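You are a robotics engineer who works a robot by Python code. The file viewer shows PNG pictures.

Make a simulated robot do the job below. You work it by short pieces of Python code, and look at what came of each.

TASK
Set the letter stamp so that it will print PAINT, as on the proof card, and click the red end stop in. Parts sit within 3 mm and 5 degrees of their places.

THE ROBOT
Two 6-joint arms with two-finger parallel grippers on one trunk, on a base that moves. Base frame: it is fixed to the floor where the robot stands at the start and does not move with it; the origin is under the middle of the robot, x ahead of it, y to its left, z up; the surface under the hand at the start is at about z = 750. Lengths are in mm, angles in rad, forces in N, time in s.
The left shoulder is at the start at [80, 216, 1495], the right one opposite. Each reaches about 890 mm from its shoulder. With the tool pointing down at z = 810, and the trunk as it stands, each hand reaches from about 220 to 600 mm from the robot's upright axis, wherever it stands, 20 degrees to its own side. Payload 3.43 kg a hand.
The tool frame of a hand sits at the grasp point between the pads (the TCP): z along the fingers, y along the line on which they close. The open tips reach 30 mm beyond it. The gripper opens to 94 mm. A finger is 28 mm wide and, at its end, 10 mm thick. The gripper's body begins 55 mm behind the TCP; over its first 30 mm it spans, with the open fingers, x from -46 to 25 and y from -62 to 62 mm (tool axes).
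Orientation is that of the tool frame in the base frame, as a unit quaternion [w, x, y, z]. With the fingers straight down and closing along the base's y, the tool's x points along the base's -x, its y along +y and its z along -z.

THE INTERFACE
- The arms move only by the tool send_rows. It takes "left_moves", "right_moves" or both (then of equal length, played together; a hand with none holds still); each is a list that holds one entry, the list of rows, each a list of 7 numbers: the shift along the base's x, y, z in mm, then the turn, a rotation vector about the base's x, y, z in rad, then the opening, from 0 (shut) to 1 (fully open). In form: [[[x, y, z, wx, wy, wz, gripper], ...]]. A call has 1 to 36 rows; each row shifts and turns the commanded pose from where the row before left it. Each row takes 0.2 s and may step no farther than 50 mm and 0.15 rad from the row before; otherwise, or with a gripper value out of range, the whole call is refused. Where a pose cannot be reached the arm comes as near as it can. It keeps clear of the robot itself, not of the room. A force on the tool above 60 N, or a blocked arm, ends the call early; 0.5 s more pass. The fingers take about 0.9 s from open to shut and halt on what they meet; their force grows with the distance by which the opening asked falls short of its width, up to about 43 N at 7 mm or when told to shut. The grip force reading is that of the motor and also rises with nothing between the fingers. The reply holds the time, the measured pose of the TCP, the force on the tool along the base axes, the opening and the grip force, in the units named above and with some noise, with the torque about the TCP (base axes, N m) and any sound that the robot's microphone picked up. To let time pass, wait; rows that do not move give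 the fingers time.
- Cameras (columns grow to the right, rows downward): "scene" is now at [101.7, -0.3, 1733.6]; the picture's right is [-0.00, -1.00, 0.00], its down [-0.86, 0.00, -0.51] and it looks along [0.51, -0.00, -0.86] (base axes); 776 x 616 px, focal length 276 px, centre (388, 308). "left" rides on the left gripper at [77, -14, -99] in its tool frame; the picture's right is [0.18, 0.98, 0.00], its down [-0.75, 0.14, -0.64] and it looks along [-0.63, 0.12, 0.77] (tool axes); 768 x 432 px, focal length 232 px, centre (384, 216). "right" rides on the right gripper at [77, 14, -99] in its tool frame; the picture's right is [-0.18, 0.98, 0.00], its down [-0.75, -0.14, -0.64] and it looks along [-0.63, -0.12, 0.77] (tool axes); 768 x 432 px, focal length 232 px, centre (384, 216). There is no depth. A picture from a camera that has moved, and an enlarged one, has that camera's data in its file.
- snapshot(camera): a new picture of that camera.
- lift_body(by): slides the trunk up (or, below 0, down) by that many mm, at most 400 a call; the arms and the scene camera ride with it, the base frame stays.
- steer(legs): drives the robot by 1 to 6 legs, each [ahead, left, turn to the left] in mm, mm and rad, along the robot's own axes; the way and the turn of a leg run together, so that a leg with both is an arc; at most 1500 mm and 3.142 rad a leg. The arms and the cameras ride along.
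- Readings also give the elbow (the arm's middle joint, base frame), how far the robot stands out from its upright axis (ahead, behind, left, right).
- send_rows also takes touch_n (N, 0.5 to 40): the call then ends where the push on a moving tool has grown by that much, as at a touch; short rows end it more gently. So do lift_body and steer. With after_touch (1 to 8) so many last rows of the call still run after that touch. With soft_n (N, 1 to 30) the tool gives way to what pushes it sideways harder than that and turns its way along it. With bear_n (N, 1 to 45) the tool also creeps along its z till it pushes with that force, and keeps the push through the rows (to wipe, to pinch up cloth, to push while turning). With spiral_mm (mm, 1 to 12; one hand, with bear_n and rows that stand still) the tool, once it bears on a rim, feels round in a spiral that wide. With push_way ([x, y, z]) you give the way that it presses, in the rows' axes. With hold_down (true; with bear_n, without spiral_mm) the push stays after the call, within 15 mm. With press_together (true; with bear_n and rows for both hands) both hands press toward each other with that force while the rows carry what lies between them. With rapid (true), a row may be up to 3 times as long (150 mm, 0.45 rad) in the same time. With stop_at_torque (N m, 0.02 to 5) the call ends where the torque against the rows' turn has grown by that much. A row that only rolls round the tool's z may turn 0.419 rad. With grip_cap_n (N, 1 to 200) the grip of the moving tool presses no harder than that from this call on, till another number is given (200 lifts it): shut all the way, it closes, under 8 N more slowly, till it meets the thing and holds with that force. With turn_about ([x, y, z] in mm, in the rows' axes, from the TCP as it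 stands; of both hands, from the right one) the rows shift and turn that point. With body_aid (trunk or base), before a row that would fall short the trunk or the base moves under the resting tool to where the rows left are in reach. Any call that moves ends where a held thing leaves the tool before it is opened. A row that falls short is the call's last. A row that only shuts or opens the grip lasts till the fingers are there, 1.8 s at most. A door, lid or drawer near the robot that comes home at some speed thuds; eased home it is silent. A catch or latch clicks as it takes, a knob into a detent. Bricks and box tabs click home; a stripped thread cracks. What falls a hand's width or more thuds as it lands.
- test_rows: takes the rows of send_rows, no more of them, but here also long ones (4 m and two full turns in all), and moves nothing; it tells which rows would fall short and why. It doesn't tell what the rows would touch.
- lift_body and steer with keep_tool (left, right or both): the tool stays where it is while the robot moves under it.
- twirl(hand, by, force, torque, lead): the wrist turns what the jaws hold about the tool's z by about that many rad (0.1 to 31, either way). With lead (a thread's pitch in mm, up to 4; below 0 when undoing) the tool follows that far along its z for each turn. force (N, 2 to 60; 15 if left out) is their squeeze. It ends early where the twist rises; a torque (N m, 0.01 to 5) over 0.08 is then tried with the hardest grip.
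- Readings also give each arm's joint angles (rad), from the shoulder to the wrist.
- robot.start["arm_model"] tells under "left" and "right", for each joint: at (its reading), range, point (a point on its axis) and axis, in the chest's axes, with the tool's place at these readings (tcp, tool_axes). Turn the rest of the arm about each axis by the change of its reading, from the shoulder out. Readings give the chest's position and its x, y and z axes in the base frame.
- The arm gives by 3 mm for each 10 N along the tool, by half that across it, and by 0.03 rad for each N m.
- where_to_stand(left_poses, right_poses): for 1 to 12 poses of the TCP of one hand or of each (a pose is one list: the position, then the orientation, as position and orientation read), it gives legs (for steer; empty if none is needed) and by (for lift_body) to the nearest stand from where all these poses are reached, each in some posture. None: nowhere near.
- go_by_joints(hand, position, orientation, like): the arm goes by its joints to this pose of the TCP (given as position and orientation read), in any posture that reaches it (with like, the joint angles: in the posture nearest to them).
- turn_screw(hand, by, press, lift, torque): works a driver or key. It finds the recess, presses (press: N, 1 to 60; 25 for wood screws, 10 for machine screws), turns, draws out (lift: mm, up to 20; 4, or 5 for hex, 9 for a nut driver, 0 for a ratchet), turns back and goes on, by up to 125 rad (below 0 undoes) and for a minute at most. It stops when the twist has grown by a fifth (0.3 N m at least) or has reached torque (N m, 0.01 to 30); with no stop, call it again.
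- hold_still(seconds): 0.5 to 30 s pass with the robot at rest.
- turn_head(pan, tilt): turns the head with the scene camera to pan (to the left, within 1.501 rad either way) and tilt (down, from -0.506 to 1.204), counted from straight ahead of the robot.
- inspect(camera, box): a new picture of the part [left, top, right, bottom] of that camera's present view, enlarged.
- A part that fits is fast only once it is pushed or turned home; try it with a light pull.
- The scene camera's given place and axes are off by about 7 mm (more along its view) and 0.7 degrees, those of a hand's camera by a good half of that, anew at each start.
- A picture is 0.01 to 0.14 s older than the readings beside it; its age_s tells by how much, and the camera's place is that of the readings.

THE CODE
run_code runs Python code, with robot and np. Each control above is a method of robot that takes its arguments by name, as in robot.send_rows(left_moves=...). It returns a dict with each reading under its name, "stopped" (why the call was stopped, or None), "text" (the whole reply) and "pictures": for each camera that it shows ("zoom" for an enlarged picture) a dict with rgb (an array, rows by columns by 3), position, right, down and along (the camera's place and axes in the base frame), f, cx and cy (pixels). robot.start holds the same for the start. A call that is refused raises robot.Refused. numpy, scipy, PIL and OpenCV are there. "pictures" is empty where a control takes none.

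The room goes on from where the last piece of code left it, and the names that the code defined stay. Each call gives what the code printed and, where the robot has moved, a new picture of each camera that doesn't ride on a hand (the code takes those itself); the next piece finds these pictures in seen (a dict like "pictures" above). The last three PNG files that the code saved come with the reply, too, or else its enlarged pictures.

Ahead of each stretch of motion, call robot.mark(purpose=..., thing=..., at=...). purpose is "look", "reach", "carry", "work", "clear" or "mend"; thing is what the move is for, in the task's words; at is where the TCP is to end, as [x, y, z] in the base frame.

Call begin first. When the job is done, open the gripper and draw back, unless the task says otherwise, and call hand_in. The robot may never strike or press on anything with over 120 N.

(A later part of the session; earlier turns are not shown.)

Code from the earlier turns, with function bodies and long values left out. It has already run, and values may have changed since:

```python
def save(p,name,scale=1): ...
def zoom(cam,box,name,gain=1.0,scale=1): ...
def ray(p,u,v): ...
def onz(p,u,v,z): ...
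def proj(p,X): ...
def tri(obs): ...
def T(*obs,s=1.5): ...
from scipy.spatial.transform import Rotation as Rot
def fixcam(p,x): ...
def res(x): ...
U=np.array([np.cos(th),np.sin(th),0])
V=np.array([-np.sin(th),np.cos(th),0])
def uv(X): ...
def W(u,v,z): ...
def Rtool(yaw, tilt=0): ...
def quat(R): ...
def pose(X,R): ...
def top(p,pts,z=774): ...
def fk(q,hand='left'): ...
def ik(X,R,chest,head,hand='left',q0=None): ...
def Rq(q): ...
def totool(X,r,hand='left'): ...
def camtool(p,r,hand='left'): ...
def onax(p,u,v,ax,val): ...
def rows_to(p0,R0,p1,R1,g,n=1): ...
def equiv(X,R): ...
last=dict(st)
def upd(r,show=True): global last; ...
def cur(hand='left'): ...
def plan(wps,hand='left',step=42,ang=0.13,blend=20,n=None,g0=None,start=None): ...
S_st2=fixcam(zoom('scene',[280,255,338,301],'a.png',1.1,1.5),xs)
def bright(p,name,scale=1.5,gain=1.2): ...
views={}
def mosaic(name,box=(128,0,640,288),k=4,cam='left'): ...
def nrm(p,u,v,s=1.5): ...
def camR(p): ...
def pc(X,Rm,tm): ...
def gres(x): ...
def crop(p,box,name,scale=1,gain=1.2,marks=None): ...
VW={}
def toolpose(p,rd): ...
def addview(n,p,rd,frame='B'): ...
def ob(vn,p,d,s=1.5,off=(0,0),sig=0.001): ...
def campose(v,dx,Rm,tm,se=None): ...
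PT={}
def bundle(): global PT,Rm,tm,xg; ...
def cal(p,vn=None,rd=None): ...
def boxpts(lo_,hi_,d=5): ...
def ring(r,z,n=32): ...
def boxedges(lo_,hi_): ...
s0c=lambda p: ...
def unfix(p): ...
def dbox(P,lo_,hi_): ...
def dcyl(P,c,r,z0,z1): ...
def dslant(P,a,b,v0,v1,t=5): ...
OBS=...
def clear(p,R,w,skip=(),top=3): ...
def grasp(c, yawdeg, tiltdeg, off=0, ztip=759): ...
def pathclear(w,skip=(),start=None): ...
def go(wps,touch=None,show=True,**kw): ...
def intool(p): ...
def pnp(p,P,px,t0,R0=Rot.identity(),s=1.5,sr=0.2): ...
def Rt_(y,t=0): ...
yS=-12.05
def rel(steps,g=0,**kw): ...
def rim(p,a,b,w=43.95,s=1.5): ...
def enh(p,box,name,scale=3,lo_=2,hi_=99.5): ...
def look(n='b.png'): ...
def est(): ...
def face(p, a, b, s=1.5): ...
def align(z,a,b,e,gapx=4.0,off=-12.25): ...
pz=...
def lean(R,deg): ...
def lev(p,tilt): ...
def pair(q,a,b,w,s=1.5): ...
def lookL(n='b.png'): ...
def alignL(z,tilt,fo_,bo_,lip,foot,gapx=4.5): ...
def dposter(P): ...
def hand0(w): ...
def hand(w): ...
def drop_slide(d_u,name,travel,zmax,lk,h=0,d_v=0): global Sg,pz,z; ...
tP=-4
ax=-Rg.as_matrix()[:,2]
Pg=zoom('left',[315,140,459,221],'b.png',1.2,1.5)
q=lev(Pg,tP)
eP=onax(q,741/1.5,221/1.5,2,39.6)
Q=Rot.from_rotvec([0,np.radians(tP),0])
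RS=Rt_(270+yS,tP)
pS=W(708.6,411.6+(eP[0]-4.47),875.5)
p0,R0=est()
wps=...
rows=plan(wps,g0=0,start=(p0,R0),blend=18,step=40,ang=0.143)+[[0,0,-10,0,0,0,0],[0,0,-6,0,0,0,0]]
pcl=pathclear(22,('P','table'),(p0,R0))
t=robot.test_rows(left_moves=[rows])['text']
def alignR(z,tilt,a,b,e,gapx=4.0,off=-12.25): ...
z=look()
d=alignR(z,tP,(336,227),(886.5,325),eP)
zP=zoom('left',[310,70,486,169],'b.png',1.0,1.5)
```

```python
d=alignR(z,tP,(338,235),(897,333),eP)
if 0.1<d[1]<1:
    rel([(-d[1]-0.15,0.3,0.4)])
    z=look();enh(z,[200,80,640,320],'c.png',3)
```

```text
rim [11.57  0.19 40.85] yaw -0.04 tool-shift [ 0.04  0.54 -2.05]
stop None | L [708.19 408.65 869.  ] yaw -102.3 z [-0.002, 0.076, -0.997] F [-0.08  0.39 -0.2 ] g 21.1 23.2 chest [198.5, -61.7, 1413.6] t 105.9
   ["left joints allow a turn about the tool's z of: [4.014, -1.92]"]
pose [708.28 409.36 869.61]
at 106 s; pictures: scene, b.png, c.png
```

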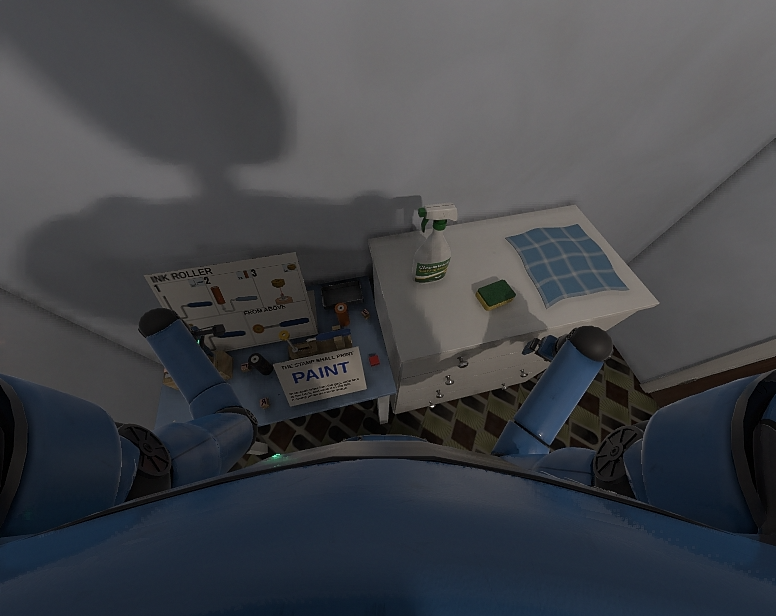

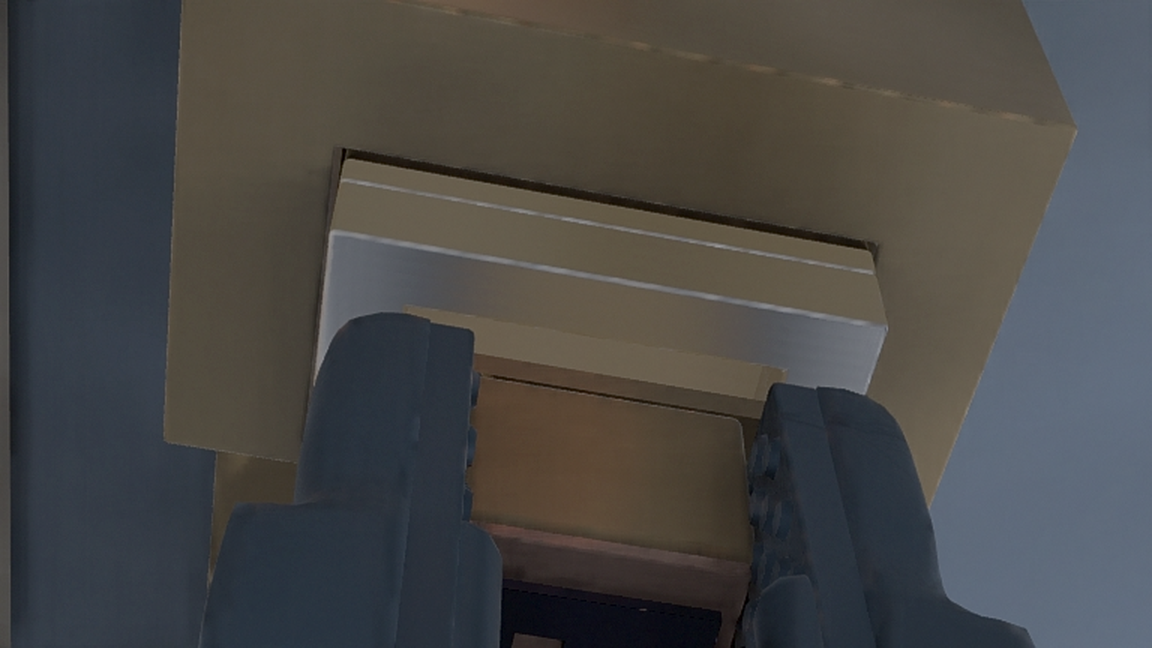

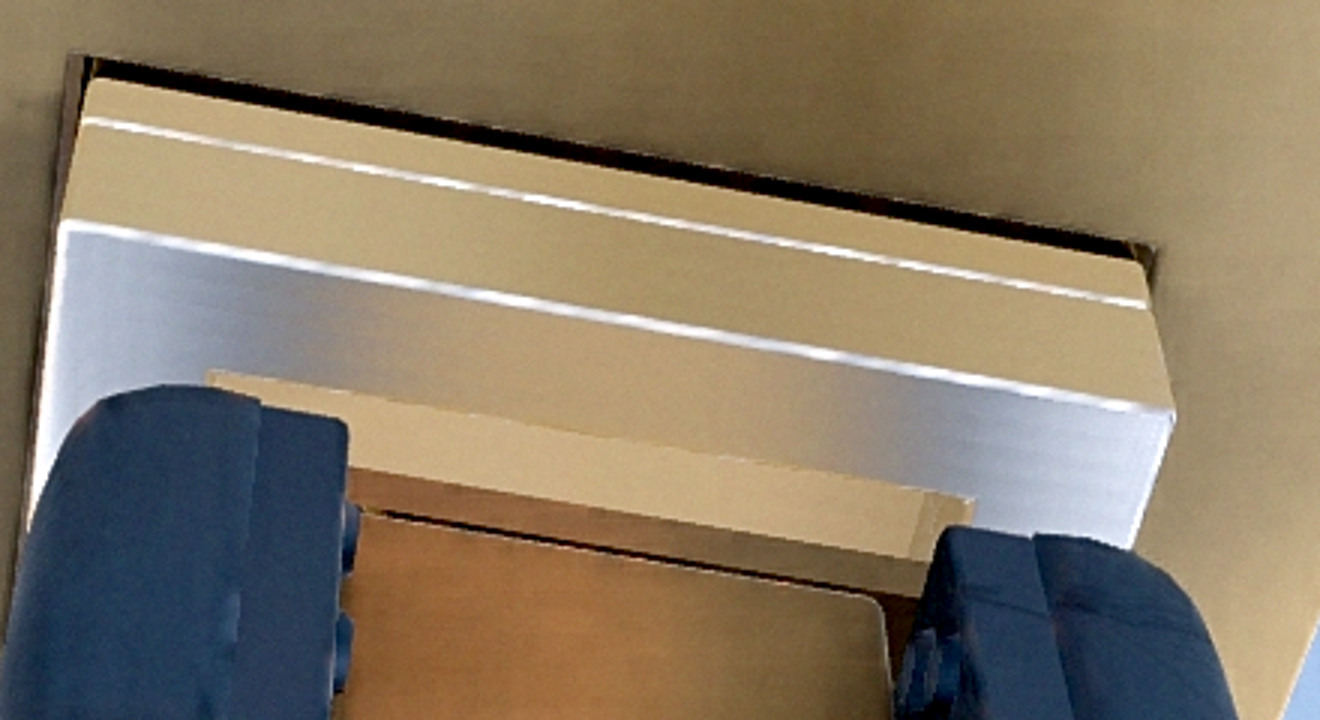

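```python
d=alignR(z,tP,(330,229),(888.5,328),eP)
if abs(d[1])<0.5: drop_slide(-d[1]*0.7-0.25,'P',26,865,look,-2,0)
zP=zoom('left',[310,50,486,149],'a.png',1.0,1.5);zP['rd']=dict(last)
```

```text
rim [11.68 -0.47 41.27] yaw 0.06 tool-shift [ 0.15 -0.13 -1.63]
stop stopped in row 6 (left hand): the force on the tool changed by as much as was asked; the commanded pose now lies on the row's line, as far along as the tool got | L [707.1  408.52 862.3 ] yaw -102.3 z [0.001, 0.077, -0.997] F [-0.08 -0.12  0.8 ] g 21.1 23.6 chest [198.2, -61.8, 1413.6] t 107.7
   ["left joints allow a turn about the tool's z of: [4.014, -1.92]"]
pose [707.85 408.33 862.37]
stop stopped in row 4 (left hand): the force on the tool changed by as much as was asked; the commanded pose now lies on the row's line, as far along as the tool got | L [707.07 416.28 861.3 ] yaw -102.3 z [-0.002, 0.076, -0.997] F [-0.11  1.   -0.1 ] g 21.1 22.8 chest [198.2, -61.8, 1413.6] t 109.1
   ["left joints allow a turn about the tool's z of: [4.014, -1.92]"]
slid [ 0.46  7.88 -0.25]
at 109 s; pictures: scene, b.png, c.png, a.png
```

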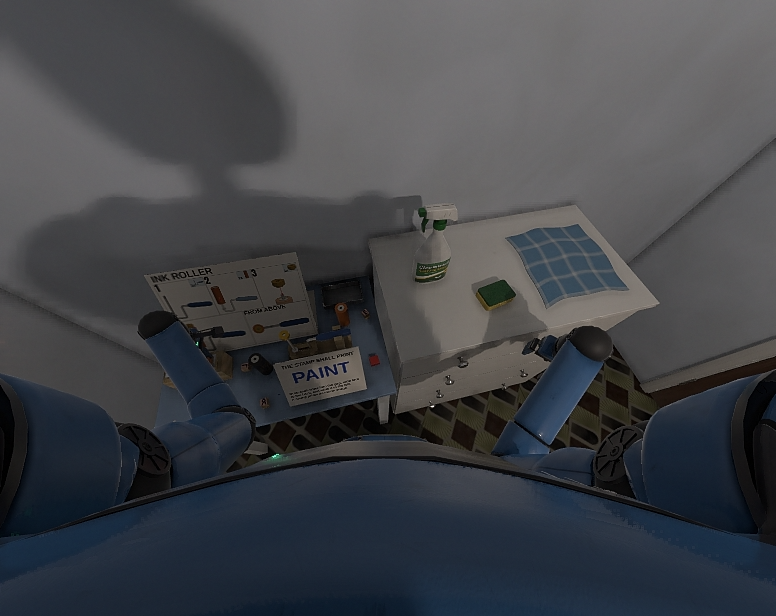

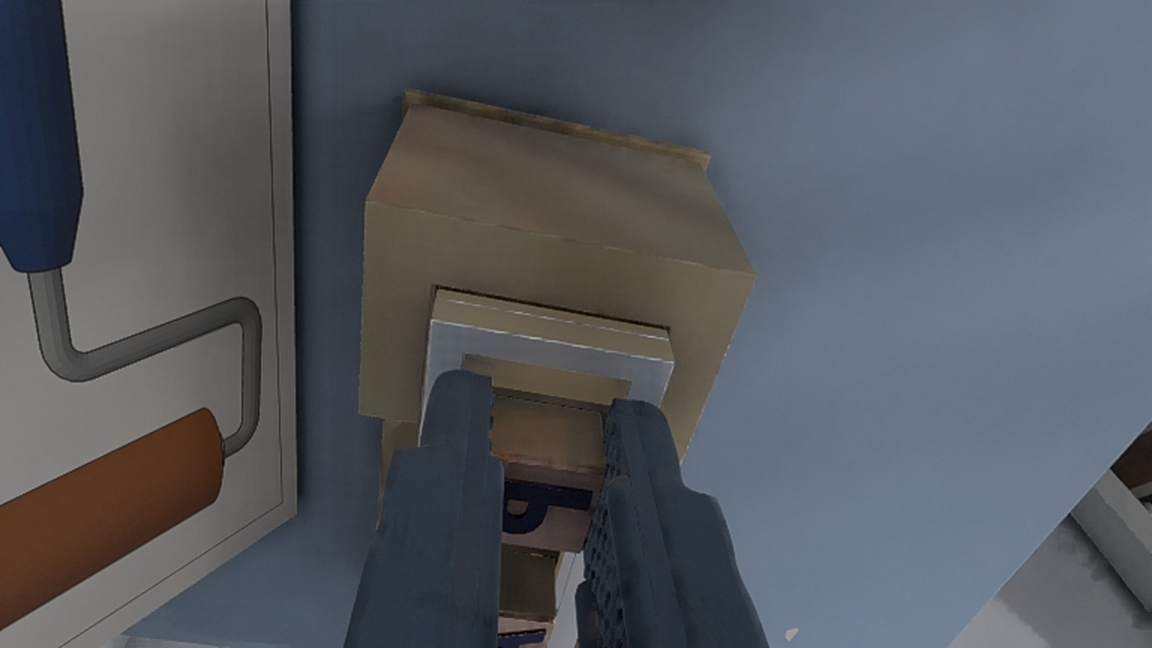

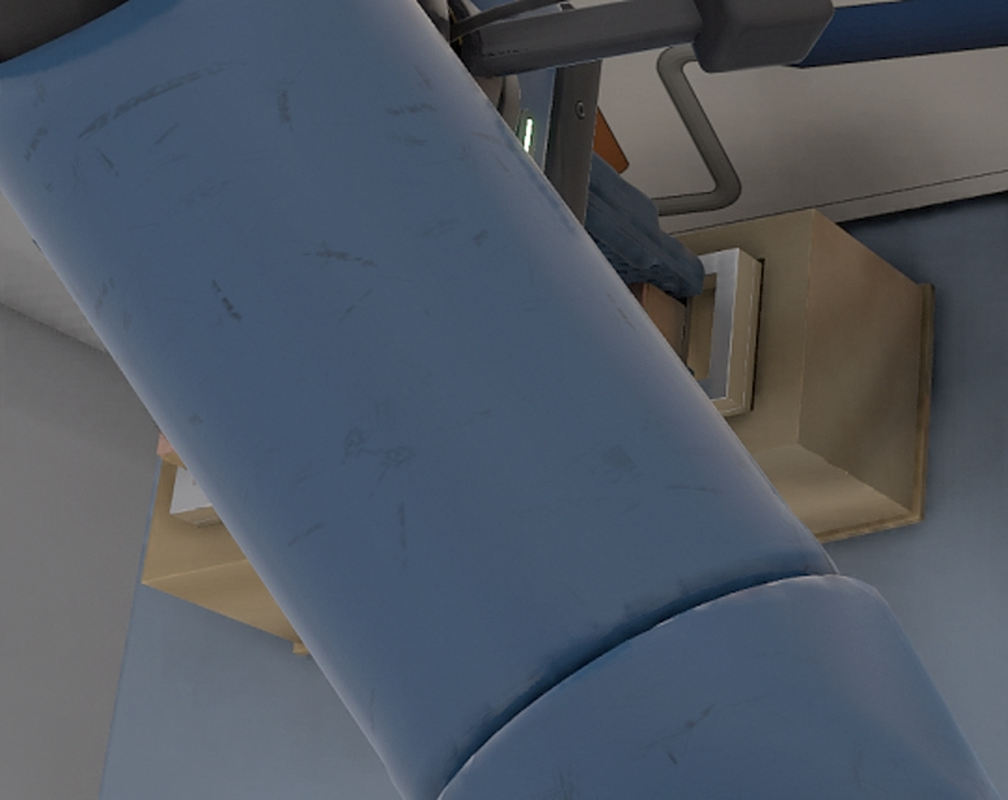

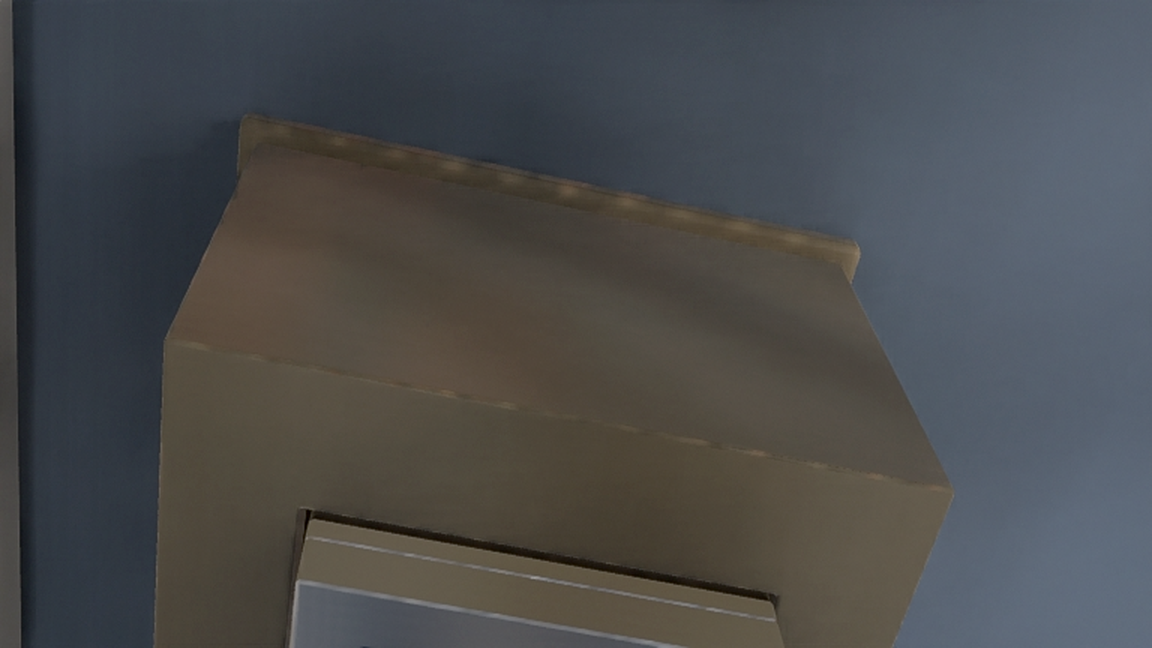

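```python
z=look();z2_=zoom('left',[340,180,436,252],'a.png',1.2,1.5)
```

```text
pose [708.31 416.21 862.12]
at 109 s; pictures: b.png, a.png
```

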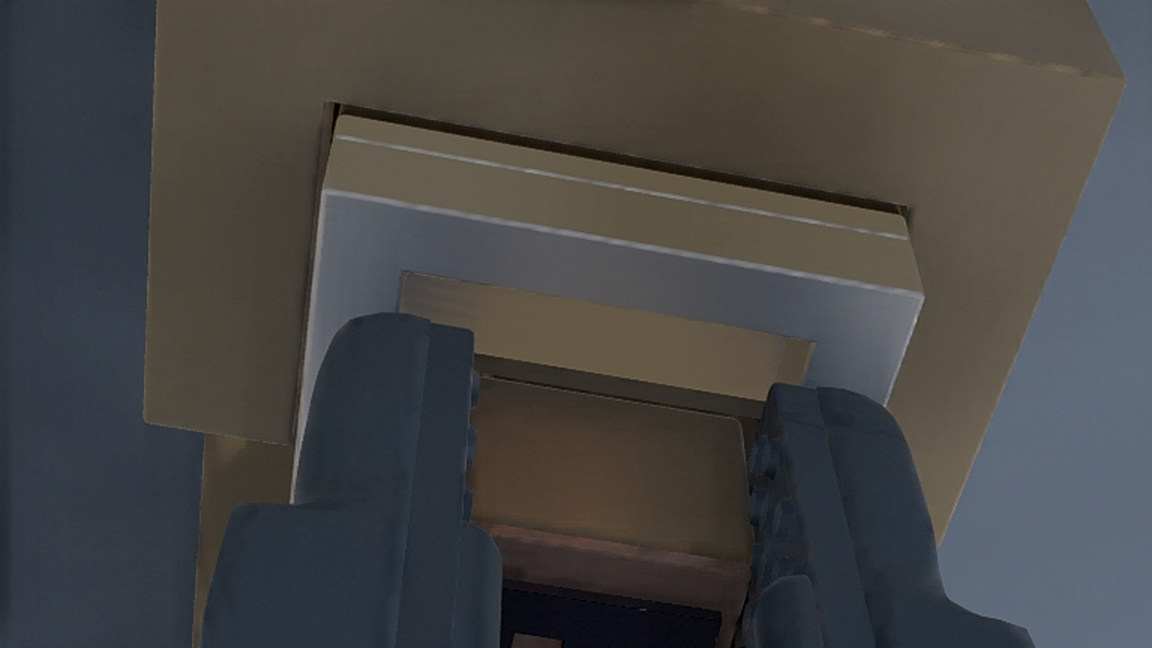

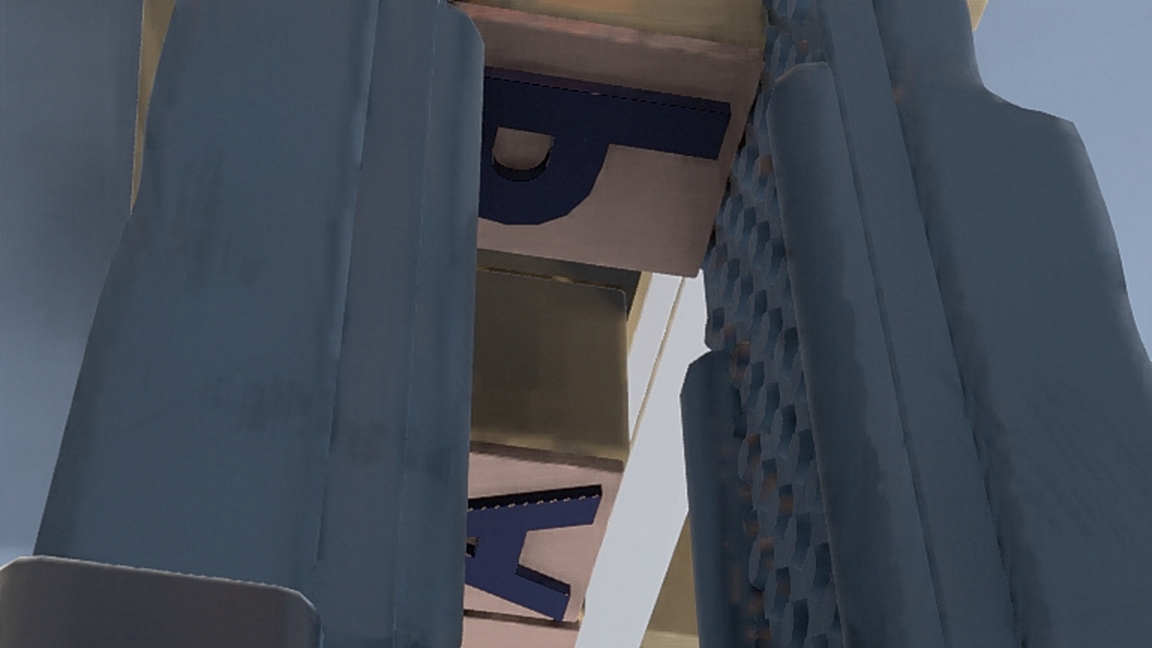

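```python
d=alignR(z,tP,(322,189),(925,296),eP)
zt=d[2]+eP[2]+3.3
q=lev(z2_,tP-0.3)
for a in [(761,69),(696,277),(622,473),(579,622)]: print('top',onax(q,a[0]/1.5,a[1]/1.5,2,zt-15.3))
for a in [(654,274),(631,342),(685,278),(630,442),(690,515),(640,645)]: print('lip',onax(q,a[0]/1.5,a[1]/1.5,2,zt))
print('A foot corner',onax(q,625/1.5,294/1.5,2,zt+5.7), 'P',onax(lev(Pg,tP-0.3),741/1.5,221/1.5,2,zt+5.7))
```

```text
rim [18.74 -0.94 33.31] yaw -0.07 tool-shift [ 7.21 -0.59 -9.59]
top [ 2.21 11.12 18.01]
top [-16.34  11.26  18.01]
top [-37.56  10.45  18.01]
top [-56.49  10.8   18.01]
lip [-30.39  11.76  33.31]
lip [-38.24  11.57  33.31]
lip [-30.33  14.3   33.31]
lip [-50.2   14.05  33.31]
lip [-58.62  21.39  33.31]
lip [-78.26  21.07  33.31]
A foot corner [-38.24  11.14  39.01] P [ 2.43 11.77 39.01]
at 109 s; pictures: none, as the robot has not moved
```

```python
rel([(0.6,-0.2,-0.4),(0.1,1.5,0),(0.05,2.5,0)]+[(0.04,4,0)]*3+[(0,2,0)]*5,touch_n=9)
zP=zoom('left',[310,80,486,179],'a.png',1.0,1.5);zP['rd']=dict(last);print(uv(toolpose(zP,last)[0])-pz)
z2_=zoom('left',[340,180,436,252],'b.png',1.2,1.5); Sg=zoom('scene',[170,335,240,391],'c.png',1.1,1.3)
```

```text
stop stopped in row 11 (left hand): the force on the tool changed by as much as was asked; the commanded pose now lies on the row's line, as far along as the tool got | L [708.07 436.03 861.5 ] yaw -102.3 z [-0.002, 0.064, -0.998] F [ 0.79 -3.72  0.5 ] g 21.1 22.9 chest [197.7, -62.3, 1414.9] t 111.9
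   ["left joints allow a turn about the tool's z of: [3.84, -1.92]"]
[ 1.26 27.39 -0.29]
at 112 s; pictures: scene, a.png, b.png, c.png
```

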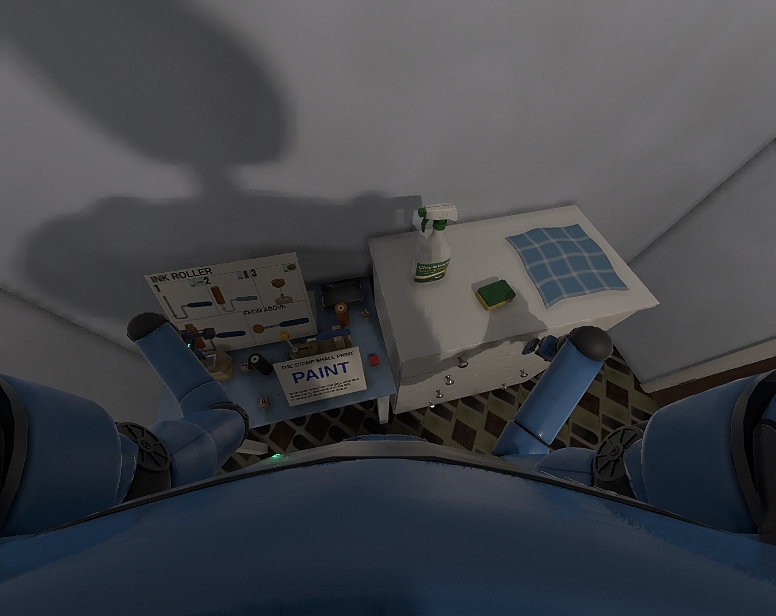

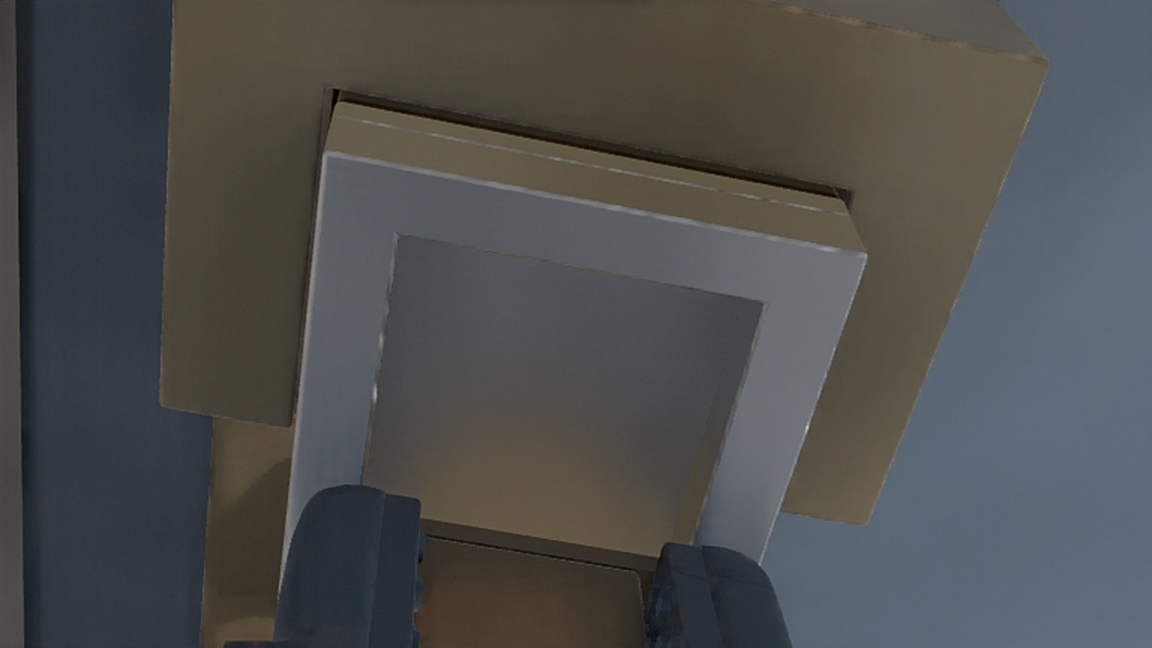

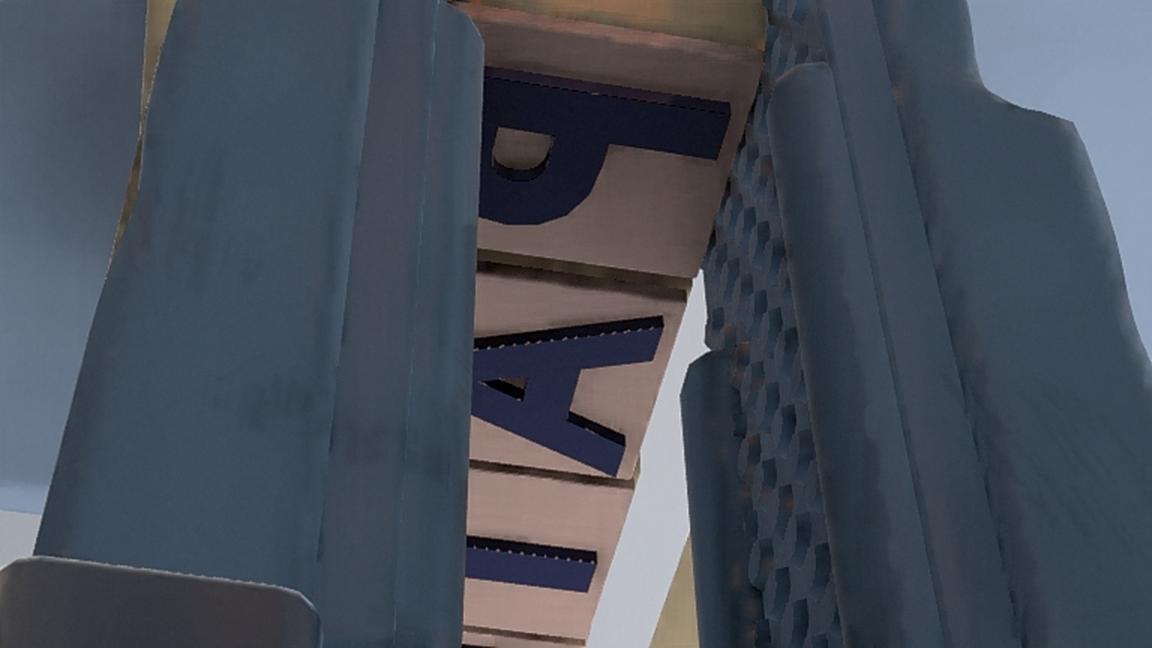

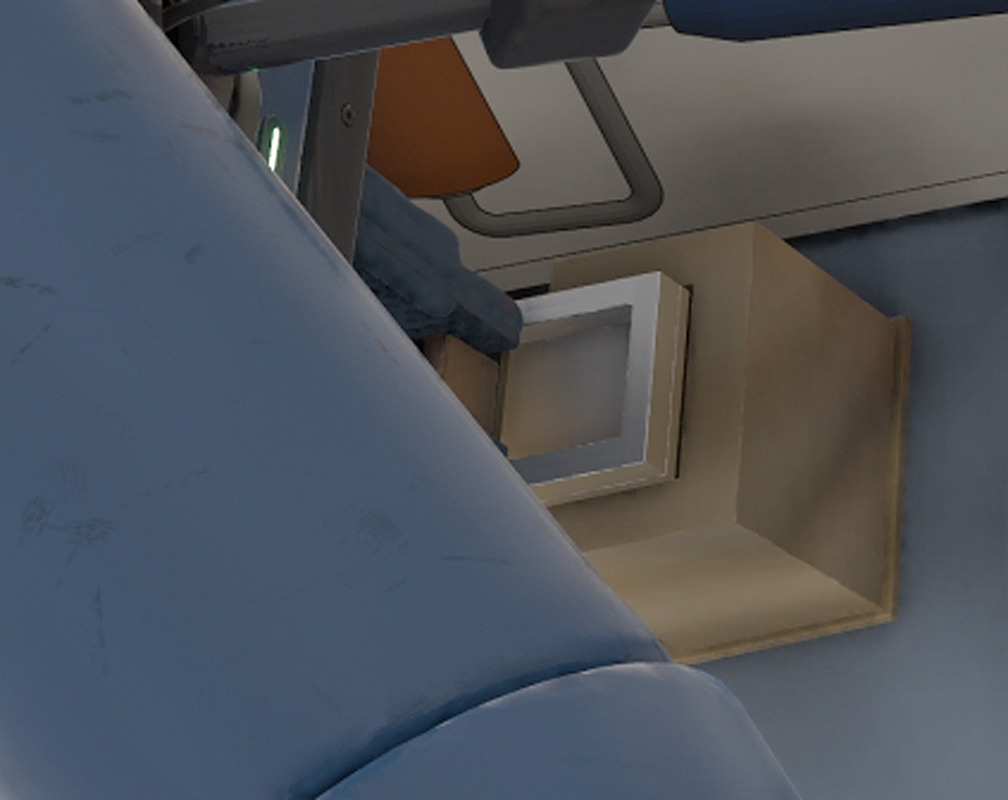

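```python
q=lev(zP,tP+0.3);a,b=pair(q,(324,150),(867,254),43.95);print(a,b,onax(q,396/1.5,234/1.5,2,a[2]),onax(q,765/1.5,303/1.5,2,a[2]),'P face',onax(q,639/1.5,573/1.5,2,a[2]+5.7),onax(q,430/1.5,538/1.5,2,a[2]+5.7))
del OBS['P']; OBS['set']=lambda P:dbox(P,[697,431,800],[720,533,845]);HELD=None
Xc=np.mean([uv(PT['X%d'%i]) for i in range(4)],0);print(Xc)
for t in (16,18,20,22,24):
    for off in (-3,0,3): print(t,off,clear(*grasp(Xc,172.6,t,off,757.5+14*np.sin(np.radians(t))),44,('X','table'),4))
tX=20;pg,Rg=grasp(Xc,172.6,tX,-0.5,762.3);ax=-Rg.as_matrix()[:,2]
p0,R0=est()
wps=[(p0+[0,0,35],R0,0.39),(W(720,340,953),lean(Rt_(235,-2),3),0.46),(W(725,130,958),lean(Rt_(198,0),4),0.46),(W(700,-72,945),Rt_(173,0),0.46),(pg+ax*85+3*V,Rt_(172.6,15),0.46),(pg+ax*26,Rg,0.46)]
rows=plan(wps,g0=0.39,start=(p0,R0),blend=18,step=40)
pcl=pathclear(44,('X','table','set'),(p0,R0));print(len(rows),pcl);t=robot.test_rows(left_moves=[rows])['text'];print(t)
for w in wps[3:]+[(pg,Rg)]: print(ik(w[0],w[1],np.array(last['chest position']),last['robot x, y, heading'][2])[0])
```

```text
[ 37.92 -22.67  33.85] [38.14 21.28 33.85] [ 32.65 -16.29  33.85] [32.79 14.44 33.85] P face [ 2.58 11.88 39.55] [ 2.55 -8.97 39.55]
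[621.31 -81.43 766.16]
16 -3 [(4.7, 'body', 'card'), (18.5, 'wrist', 'card'), (22.4, 'cam', 'slab'), (22.5, 'body', 'handle')]
16 0 [(1.9, 'body', 'card'), (16.5, 'wrist', 'card'), (22.1, 'cam', 'slab'), (23.3, 'fing', 'card')]
16 3 [(-0.8, 'body', 'card'), (14.8, 'wrist', 'card'), (20.7, 'fing', 'card'), (21.9, 'cam', 'slab')]
18 -3 [(9.4, 'body', 'card'), (18.9, 'body', 'handle'), (21.6, 'wrist', 'card'), (22.8, 'cam', 'slab')]
18 0 [(6.4, 'body', 'card'), (19.8, 'wrist', 'card'), (21.8, 'body', 'handle'), (22.6, 'cam', 'slab')]
18 3 [(3.5, 'body', 'card'), (17.6, 'wrist', 'card'), (22.3, 'cam', 'slab'), (23.2, 'fing', 'card')]
20 -3 [(13.6, 'body', 'card'), (15.5, 'body', 'handle'), (23.3, 'cam', 'slab'), (24.8, 'wrist', 'card')]
20 0 [(11.0, 'body', 'card'), (18.2, 'body', 'handle'), (22.7, 'wrist', 'card'), (23.0, 'cam', 'slab')]
20 3 [(8.1, 'body', 'card'), (20.9, 'wrist', 'card'), (21.0, 'body', 'handle'), (22.8, 'cam', 'slab')]
22 -3 [(11.9, 'body', 'handle'), (17.8, 'body', 'card'), (23.8, 'cam', 'slab'), (27.1, 'wrist', 'slab')]
22 0 [(14.6, 'body', 'handle'), (15.0, 'body', 'card'), (23.5, 'cam', 'slab'), (26.0, 'wrist', 'card')]
22 3 [(12.4, 'body', 'card'), (17.3, 'body', 'handle'), (23.3, 'cam', 'slab'), (23.9, 'wrist', 'card')]
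24 -3 [(8.3, 'body', 'handle'), (22.1, 'body', 'card'), (24.2, 'cam', 'slab'), (27.7, 'wrist', 'slab')]
24 0 [(10.9, 'body', 'handle'), (19.3, 'body', 'card'), (24.0, 'cam', 'slab'), (27.5, 'wrist', 'slab')]
24 3 [(13.7, 'body', 'handle'), (16.5, 'body', 'card'), (23.8, 'cam', 'slab'), (27.2, 'wrist', 'slab')]
20 [(10.0, 'body', 'card'), (11.0, 'fing', 'stamp'), (18.6, 'body', 'slab'), (21.2, 'fing', 'nut')]
every row is in reach
[-0.36  0.26  0.    1.66  0.   -1.92  0.68]
[-0.34  0.27  0.    1.39  0.16 -1.87  0.68]
[-0.35  0.29 -0.    1.17  0.21 -1.74  0.67]
[-0.36  0.29 -0.    1.09  0.22 -1.66  0.66]
at 112 s; pictures: scene
```

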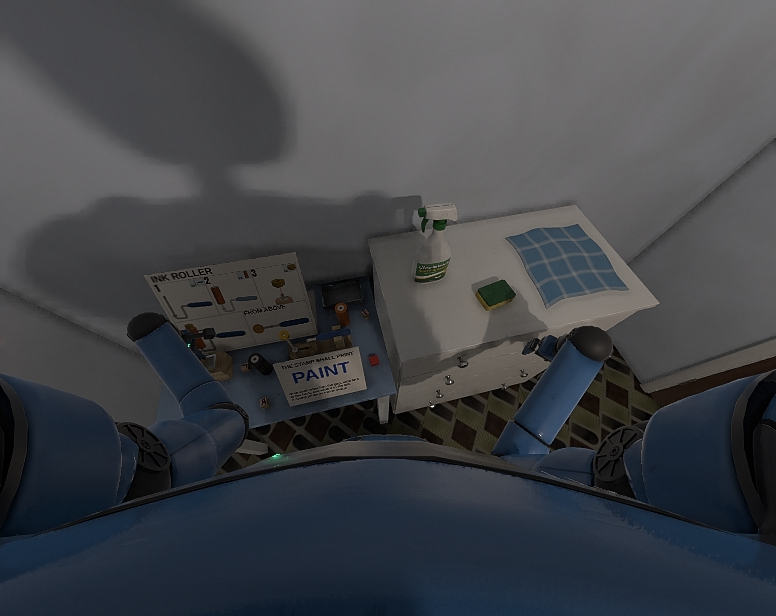

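```python
q=cal(unfix(S_st2),'s0')
print('lips, end:',[uv(onz(q,a/1.5,b/1.5,827.4))[1].round(1) for a,b in [(722,448),(872,476),(780,333),(917,358)]])
tX=19.5;pg,Rg=grasp(Xc,172.6,tX,-1,762.2);ax=-Rg.as_matrix()[:,2]
robot.mark(purpose='clear',thing='letter P',at=[float(a) for a in cur()[0]+[0,0,35]])
upd(robot.send_rows(left_moves=[[[0,0,0,0,0,0,0.47]]]))
p0,R0=est()
wps=[(p0+[0,0,35],R0,0.47),(W(720,340,953),lean(Rt_(235,-2),3),0.47),(W(725,130,958),lean(Rt_(198,0),4),0.47),(W(705,-72,945),Rt_(173,0),0.47),(pg+ax*85+2*V+6*U,Rt_(172.6,16),0.47),(pg+ax*26+4*U-1.5*V,Rg,0.47)]
rows=plan(wps,g0=0.47,start=(p0,R0),blend=18,step=40)
pcl=pathclear(44,('X','table','set','stamp'),(p0,R0));print(len(rows),pcl);t=robot.test_rows(left_moves=[rows])['text'];print(t)
if 'short' not in t and pcl[0][0]>10:
    robot.mark(purpose='reach',thing='red end stop',at=[float(a) for a in pg])
    upd(robot.send_rows(left_moves=[rows]));print(uv(wps[-1][0]))
    m=mosaic('preX',(0,0,768,324),4); bright(m,'a.png',0.5,1.1)
    z=zoom('left',[320,125,464,206],'b.png',1.1,1.5);z['rd']=dict(last);print(uv(toolpose(z,last)[0]))
    Sg=zoom('scene',[155,335,245,400],'c.png',1.1,1.3)
```

```text
lips, end: [np.float64(432.5), np.float64(401.0), np.float64(430.7), np.float64(401.5)]
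stop None | L [707.71 438.2  861.7 ] yaw -102.3 z [-0.0, 0.072, -0.997] F [-0.32  0.55  2.6 ] g 43.7 0.2 chest [198.5, -61.1, 1412.8] t 112.8
   ['left_mean force: [-0.25, -1.65, 1.07]', 'right_mean force: [-0.05, 0.06, -0.15]', "left joints allow a turn about the tool's z of: [3.84, -1.92]"]
20 [(14.0, 'body', 'card'), (16.8, 'body', 'slab'), (21.2, 'fing', 'nut'), (22.1, 'fing', 'cradle')]
every row is in reach
stop None | L [646.26 -81.99 813.6 ] yaw 172.7 z [-0.335, -0.025, -0.942] F [-0.48  0.82 -1.  ] g 43.7 0.0 chest [198.6, -60.9, 1412.8] t 117.2
   ["left joints allow a turn about the tool's z of: [3.665, -2.269]"]
[644.94 -81.34 814.99]
[646.03 -81.97 814.07]
at 117 s; pictures: scene, a.png, b.png, c.png
```

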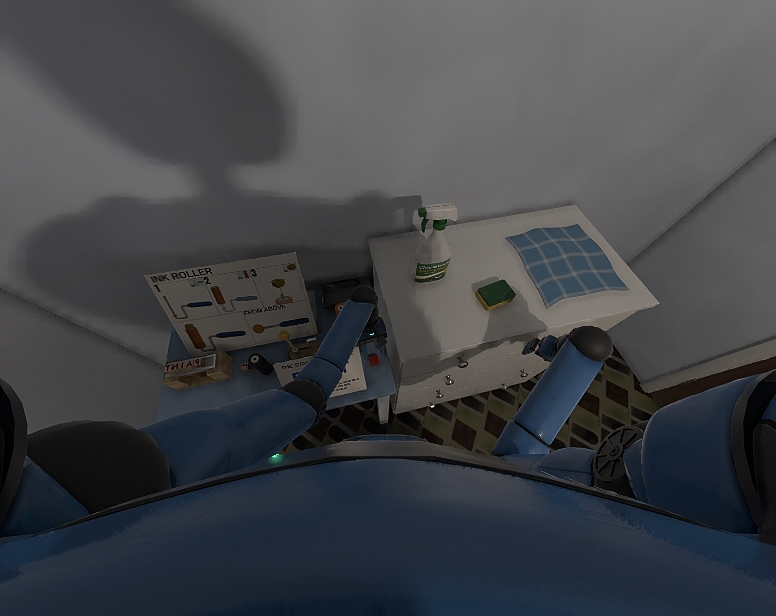

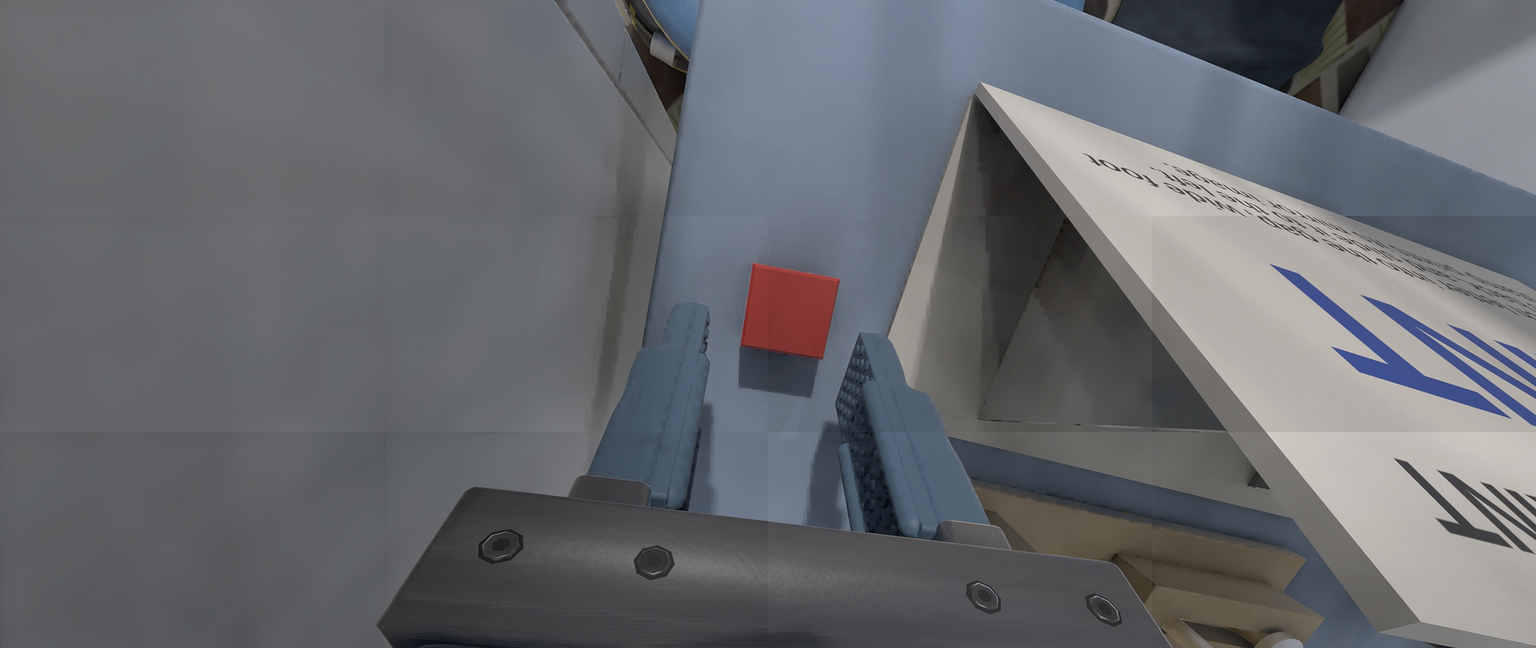

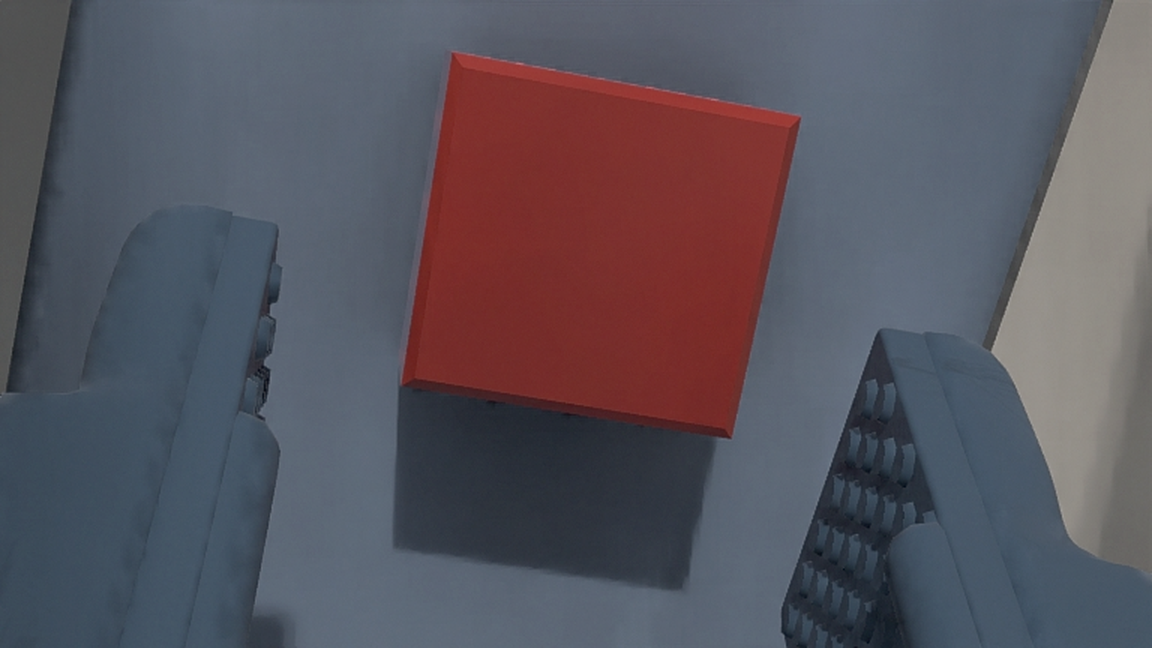

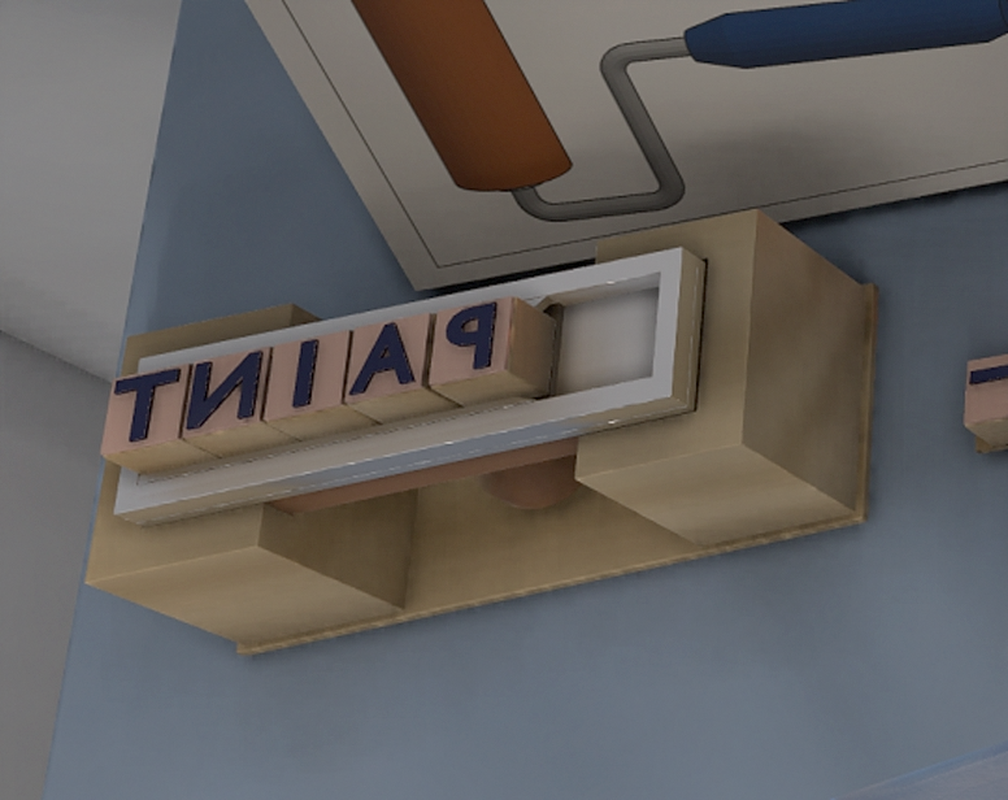

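```python
addview('preX',m,m['rd'])
ob('preX',z,dict(X1=(452,51),X0=(801,117),X3=(732,438),X2=(400,386)))
bundle()
Xp=np.array([uv(PT['X%d'%i]) for i in range(4)]);print(Xp,[np.linalg.norm(Xp[i]-Xp[(i+1)%4]).round(2) for i in range(4)])
zc=cal(z,'preX');print([uv(onz(zc,a/1.5,b/1.5,Xp[:,2].mean()+1.2)) for a,b in [(463,68),(784,129),(721,426),(415,378)]])
pT=cal(views['preT'],'preT')
for a,k in [((420,167),3),((447,262),2),((325,150),0)]:
    o,d_=ray(pT,a[0]*2,a[1]*2);X=PT['X%d'%k];s_=(X-o)[:2]@d_[:2]/(d_[:2]@d_[:2]);print('bottom',uv(o+s_*d_))
crop(views['preT'],[520,270,940,600],'a.png',3)
```

```text
mount [0.04 0.07 0.16] [-3.5  -2.17  3.03] sd [0.05 0.1  0.09] [0.35 0.18 0.53] se [-0.49 -0.69] 0.07 rms 0.67
   v0 [ 1.58  0.15 -1.83] [-0.15  0.17 -0.01]
   v1 [-0.41 -0.88  1.6 ] [ 0.06 -0.21  0.16]
   hiT [ 0.09 -0.28 -0.64] [0.16 0.3  0.13]
   loT [ 0.16 -0.13  0.74] [0.17 0.11 0.44]
   r0 [-1.96  0.15  0.98] [ 3.4   1.26 -4.26]
   s0 [-9.64  2.36 -0.73] [ 1.91  0.11 -6.18]
   preT [1.11 0.68 0.34] [ 0.22  0.15 -0.1 ]
   gapT [-0.66  0.34  0.63] [ 0.34 -0.26 -0.12]
   s1 [-8.77  4.74 -0.01] [ 1.86 -0.84 -9.38]
   preX [-0.15  0.42  0.11] [-1.34 -0.27 -0.24]
[[607.18 -66.89 767.56]
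 [609.45 -96.38 767.61]
 [636.95 -94.18 767.72]
 [634.49 -64.73 767.71]] [np.float64(29.57), np.float64(27.6), np.float64(29.55), np.float64(27.4)]
[array([610.47, -95.23, 768.85]), array([608.47, -68.26, 768.85]), array([633.52, -66.21, 768.85]), array([635.85, -93.17, 768.85])]
bottom [634.12 -64.08 751.34]
bottom [636.21 -93.36 749.98]
bottom [607.18 -66.91 750.13]
at 117 s; pictures: a.png
```

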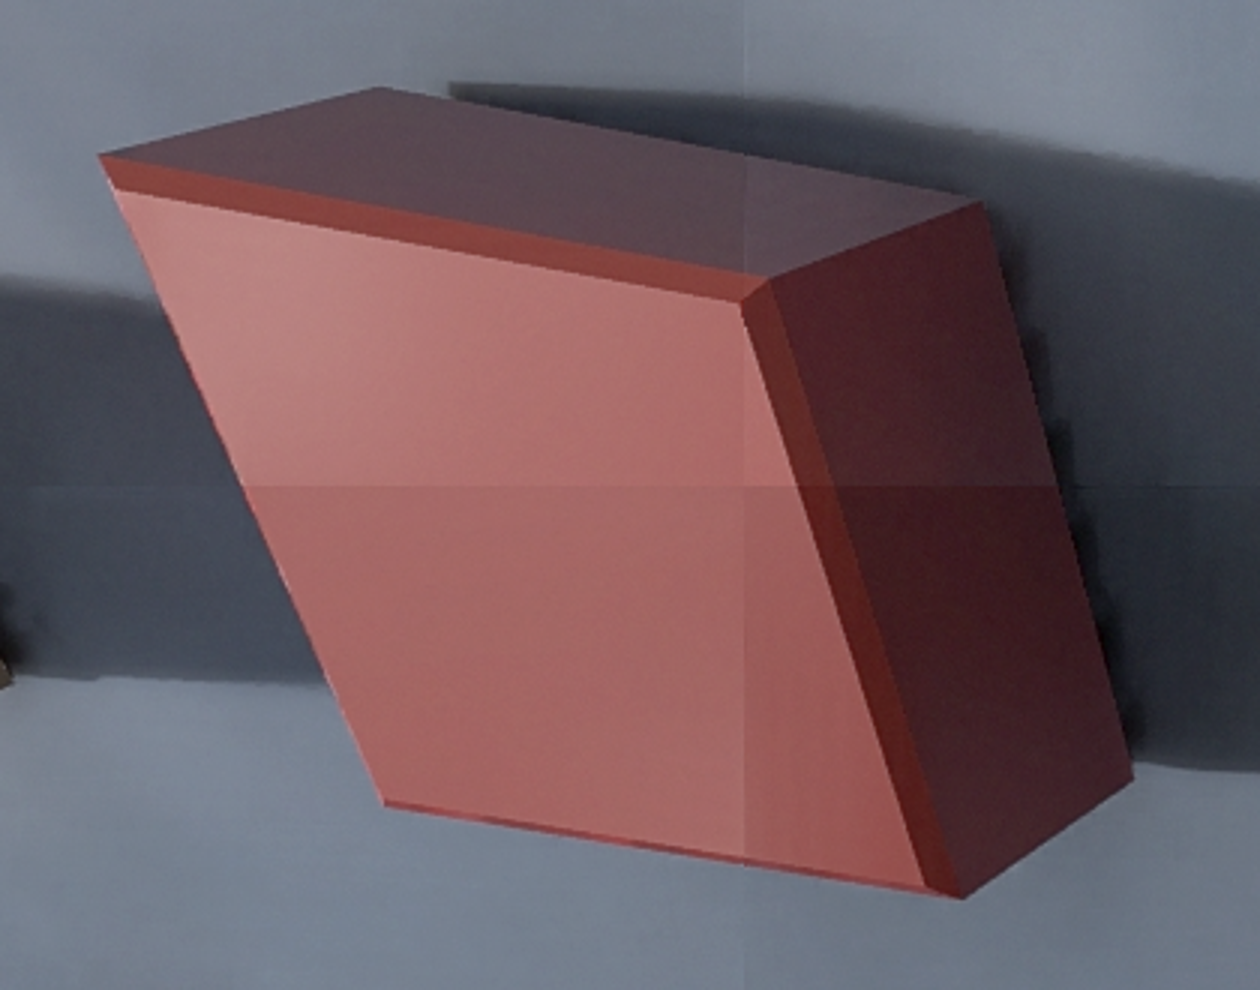

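```python
v=VW['preX'];p0=v['t']+v['d'][3:];R0=Rot.from_rotvec(v['d'][:3])*v['R']
Xc=Xp.mean(0);pg,Rg=grasp(Xc-[0,0.8,0],172.5,tX,0,Xc[2]-3.6);print(uv(pg),clear(pg,Rg,44,('X','table')))
rows=plan([(pg+ax*8,Rg,0.47),(pg,Rg,0.47)],g0=0.47,start=(p0,R0),step=5,blend=3)
r=upd(robot.send_rows(left_moves=[rows],touch_n=2.5))
Xo=zoom('left',[320,135,464,216],'a.png',1.1,1.5)
if not r['stopped']:
    upd(robot.send_rows(left_moves=[[[0,0,0,0,0,0,0.0]]],grip_cap_n=32))
Xg=zoom('left',[320,135,464,216],'b.png',1.1,1.5);Sg=zoom('scene',[340,325,400,373],'c.png',1.2,1.3)
```

```text
[632.   -80.55 792.33] [(9.8, 'body', 'card'), (19.0, 'body', 'handle'), (23.0, 'wrist', 'card')]
stop None | L [632.65 -80.5  792.5 ] yaw 172.5 z [-0.329, -0.028, -0.944] F [-0.2  -0.04  0.2 ] g 43.7 0.2 chest [198.6, -61.0, 1412.8] t 119.0
   ["left joints allow a turn about the tool's z of: [3.665, -2.269]"]
stop None | L [632.75 -80.99 792.8 ] yaw 172.5 z [-0.329, -0.028, -0.944] F [ 0.2   0.04 -0.1 ] g 28.5 25.7 chest [198.6, -61.0, 1412.8] t 120.9
   ['left_mean force: [-0.03, -0.08, -0.01]', 'right_mean force: [-0.01, -0.09, 0.03]', "left joints allow a turn about the tool's z of: [3.665, -2.269]"]
at 121 s; pictures: scene, a.png, b.png, c.png
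```

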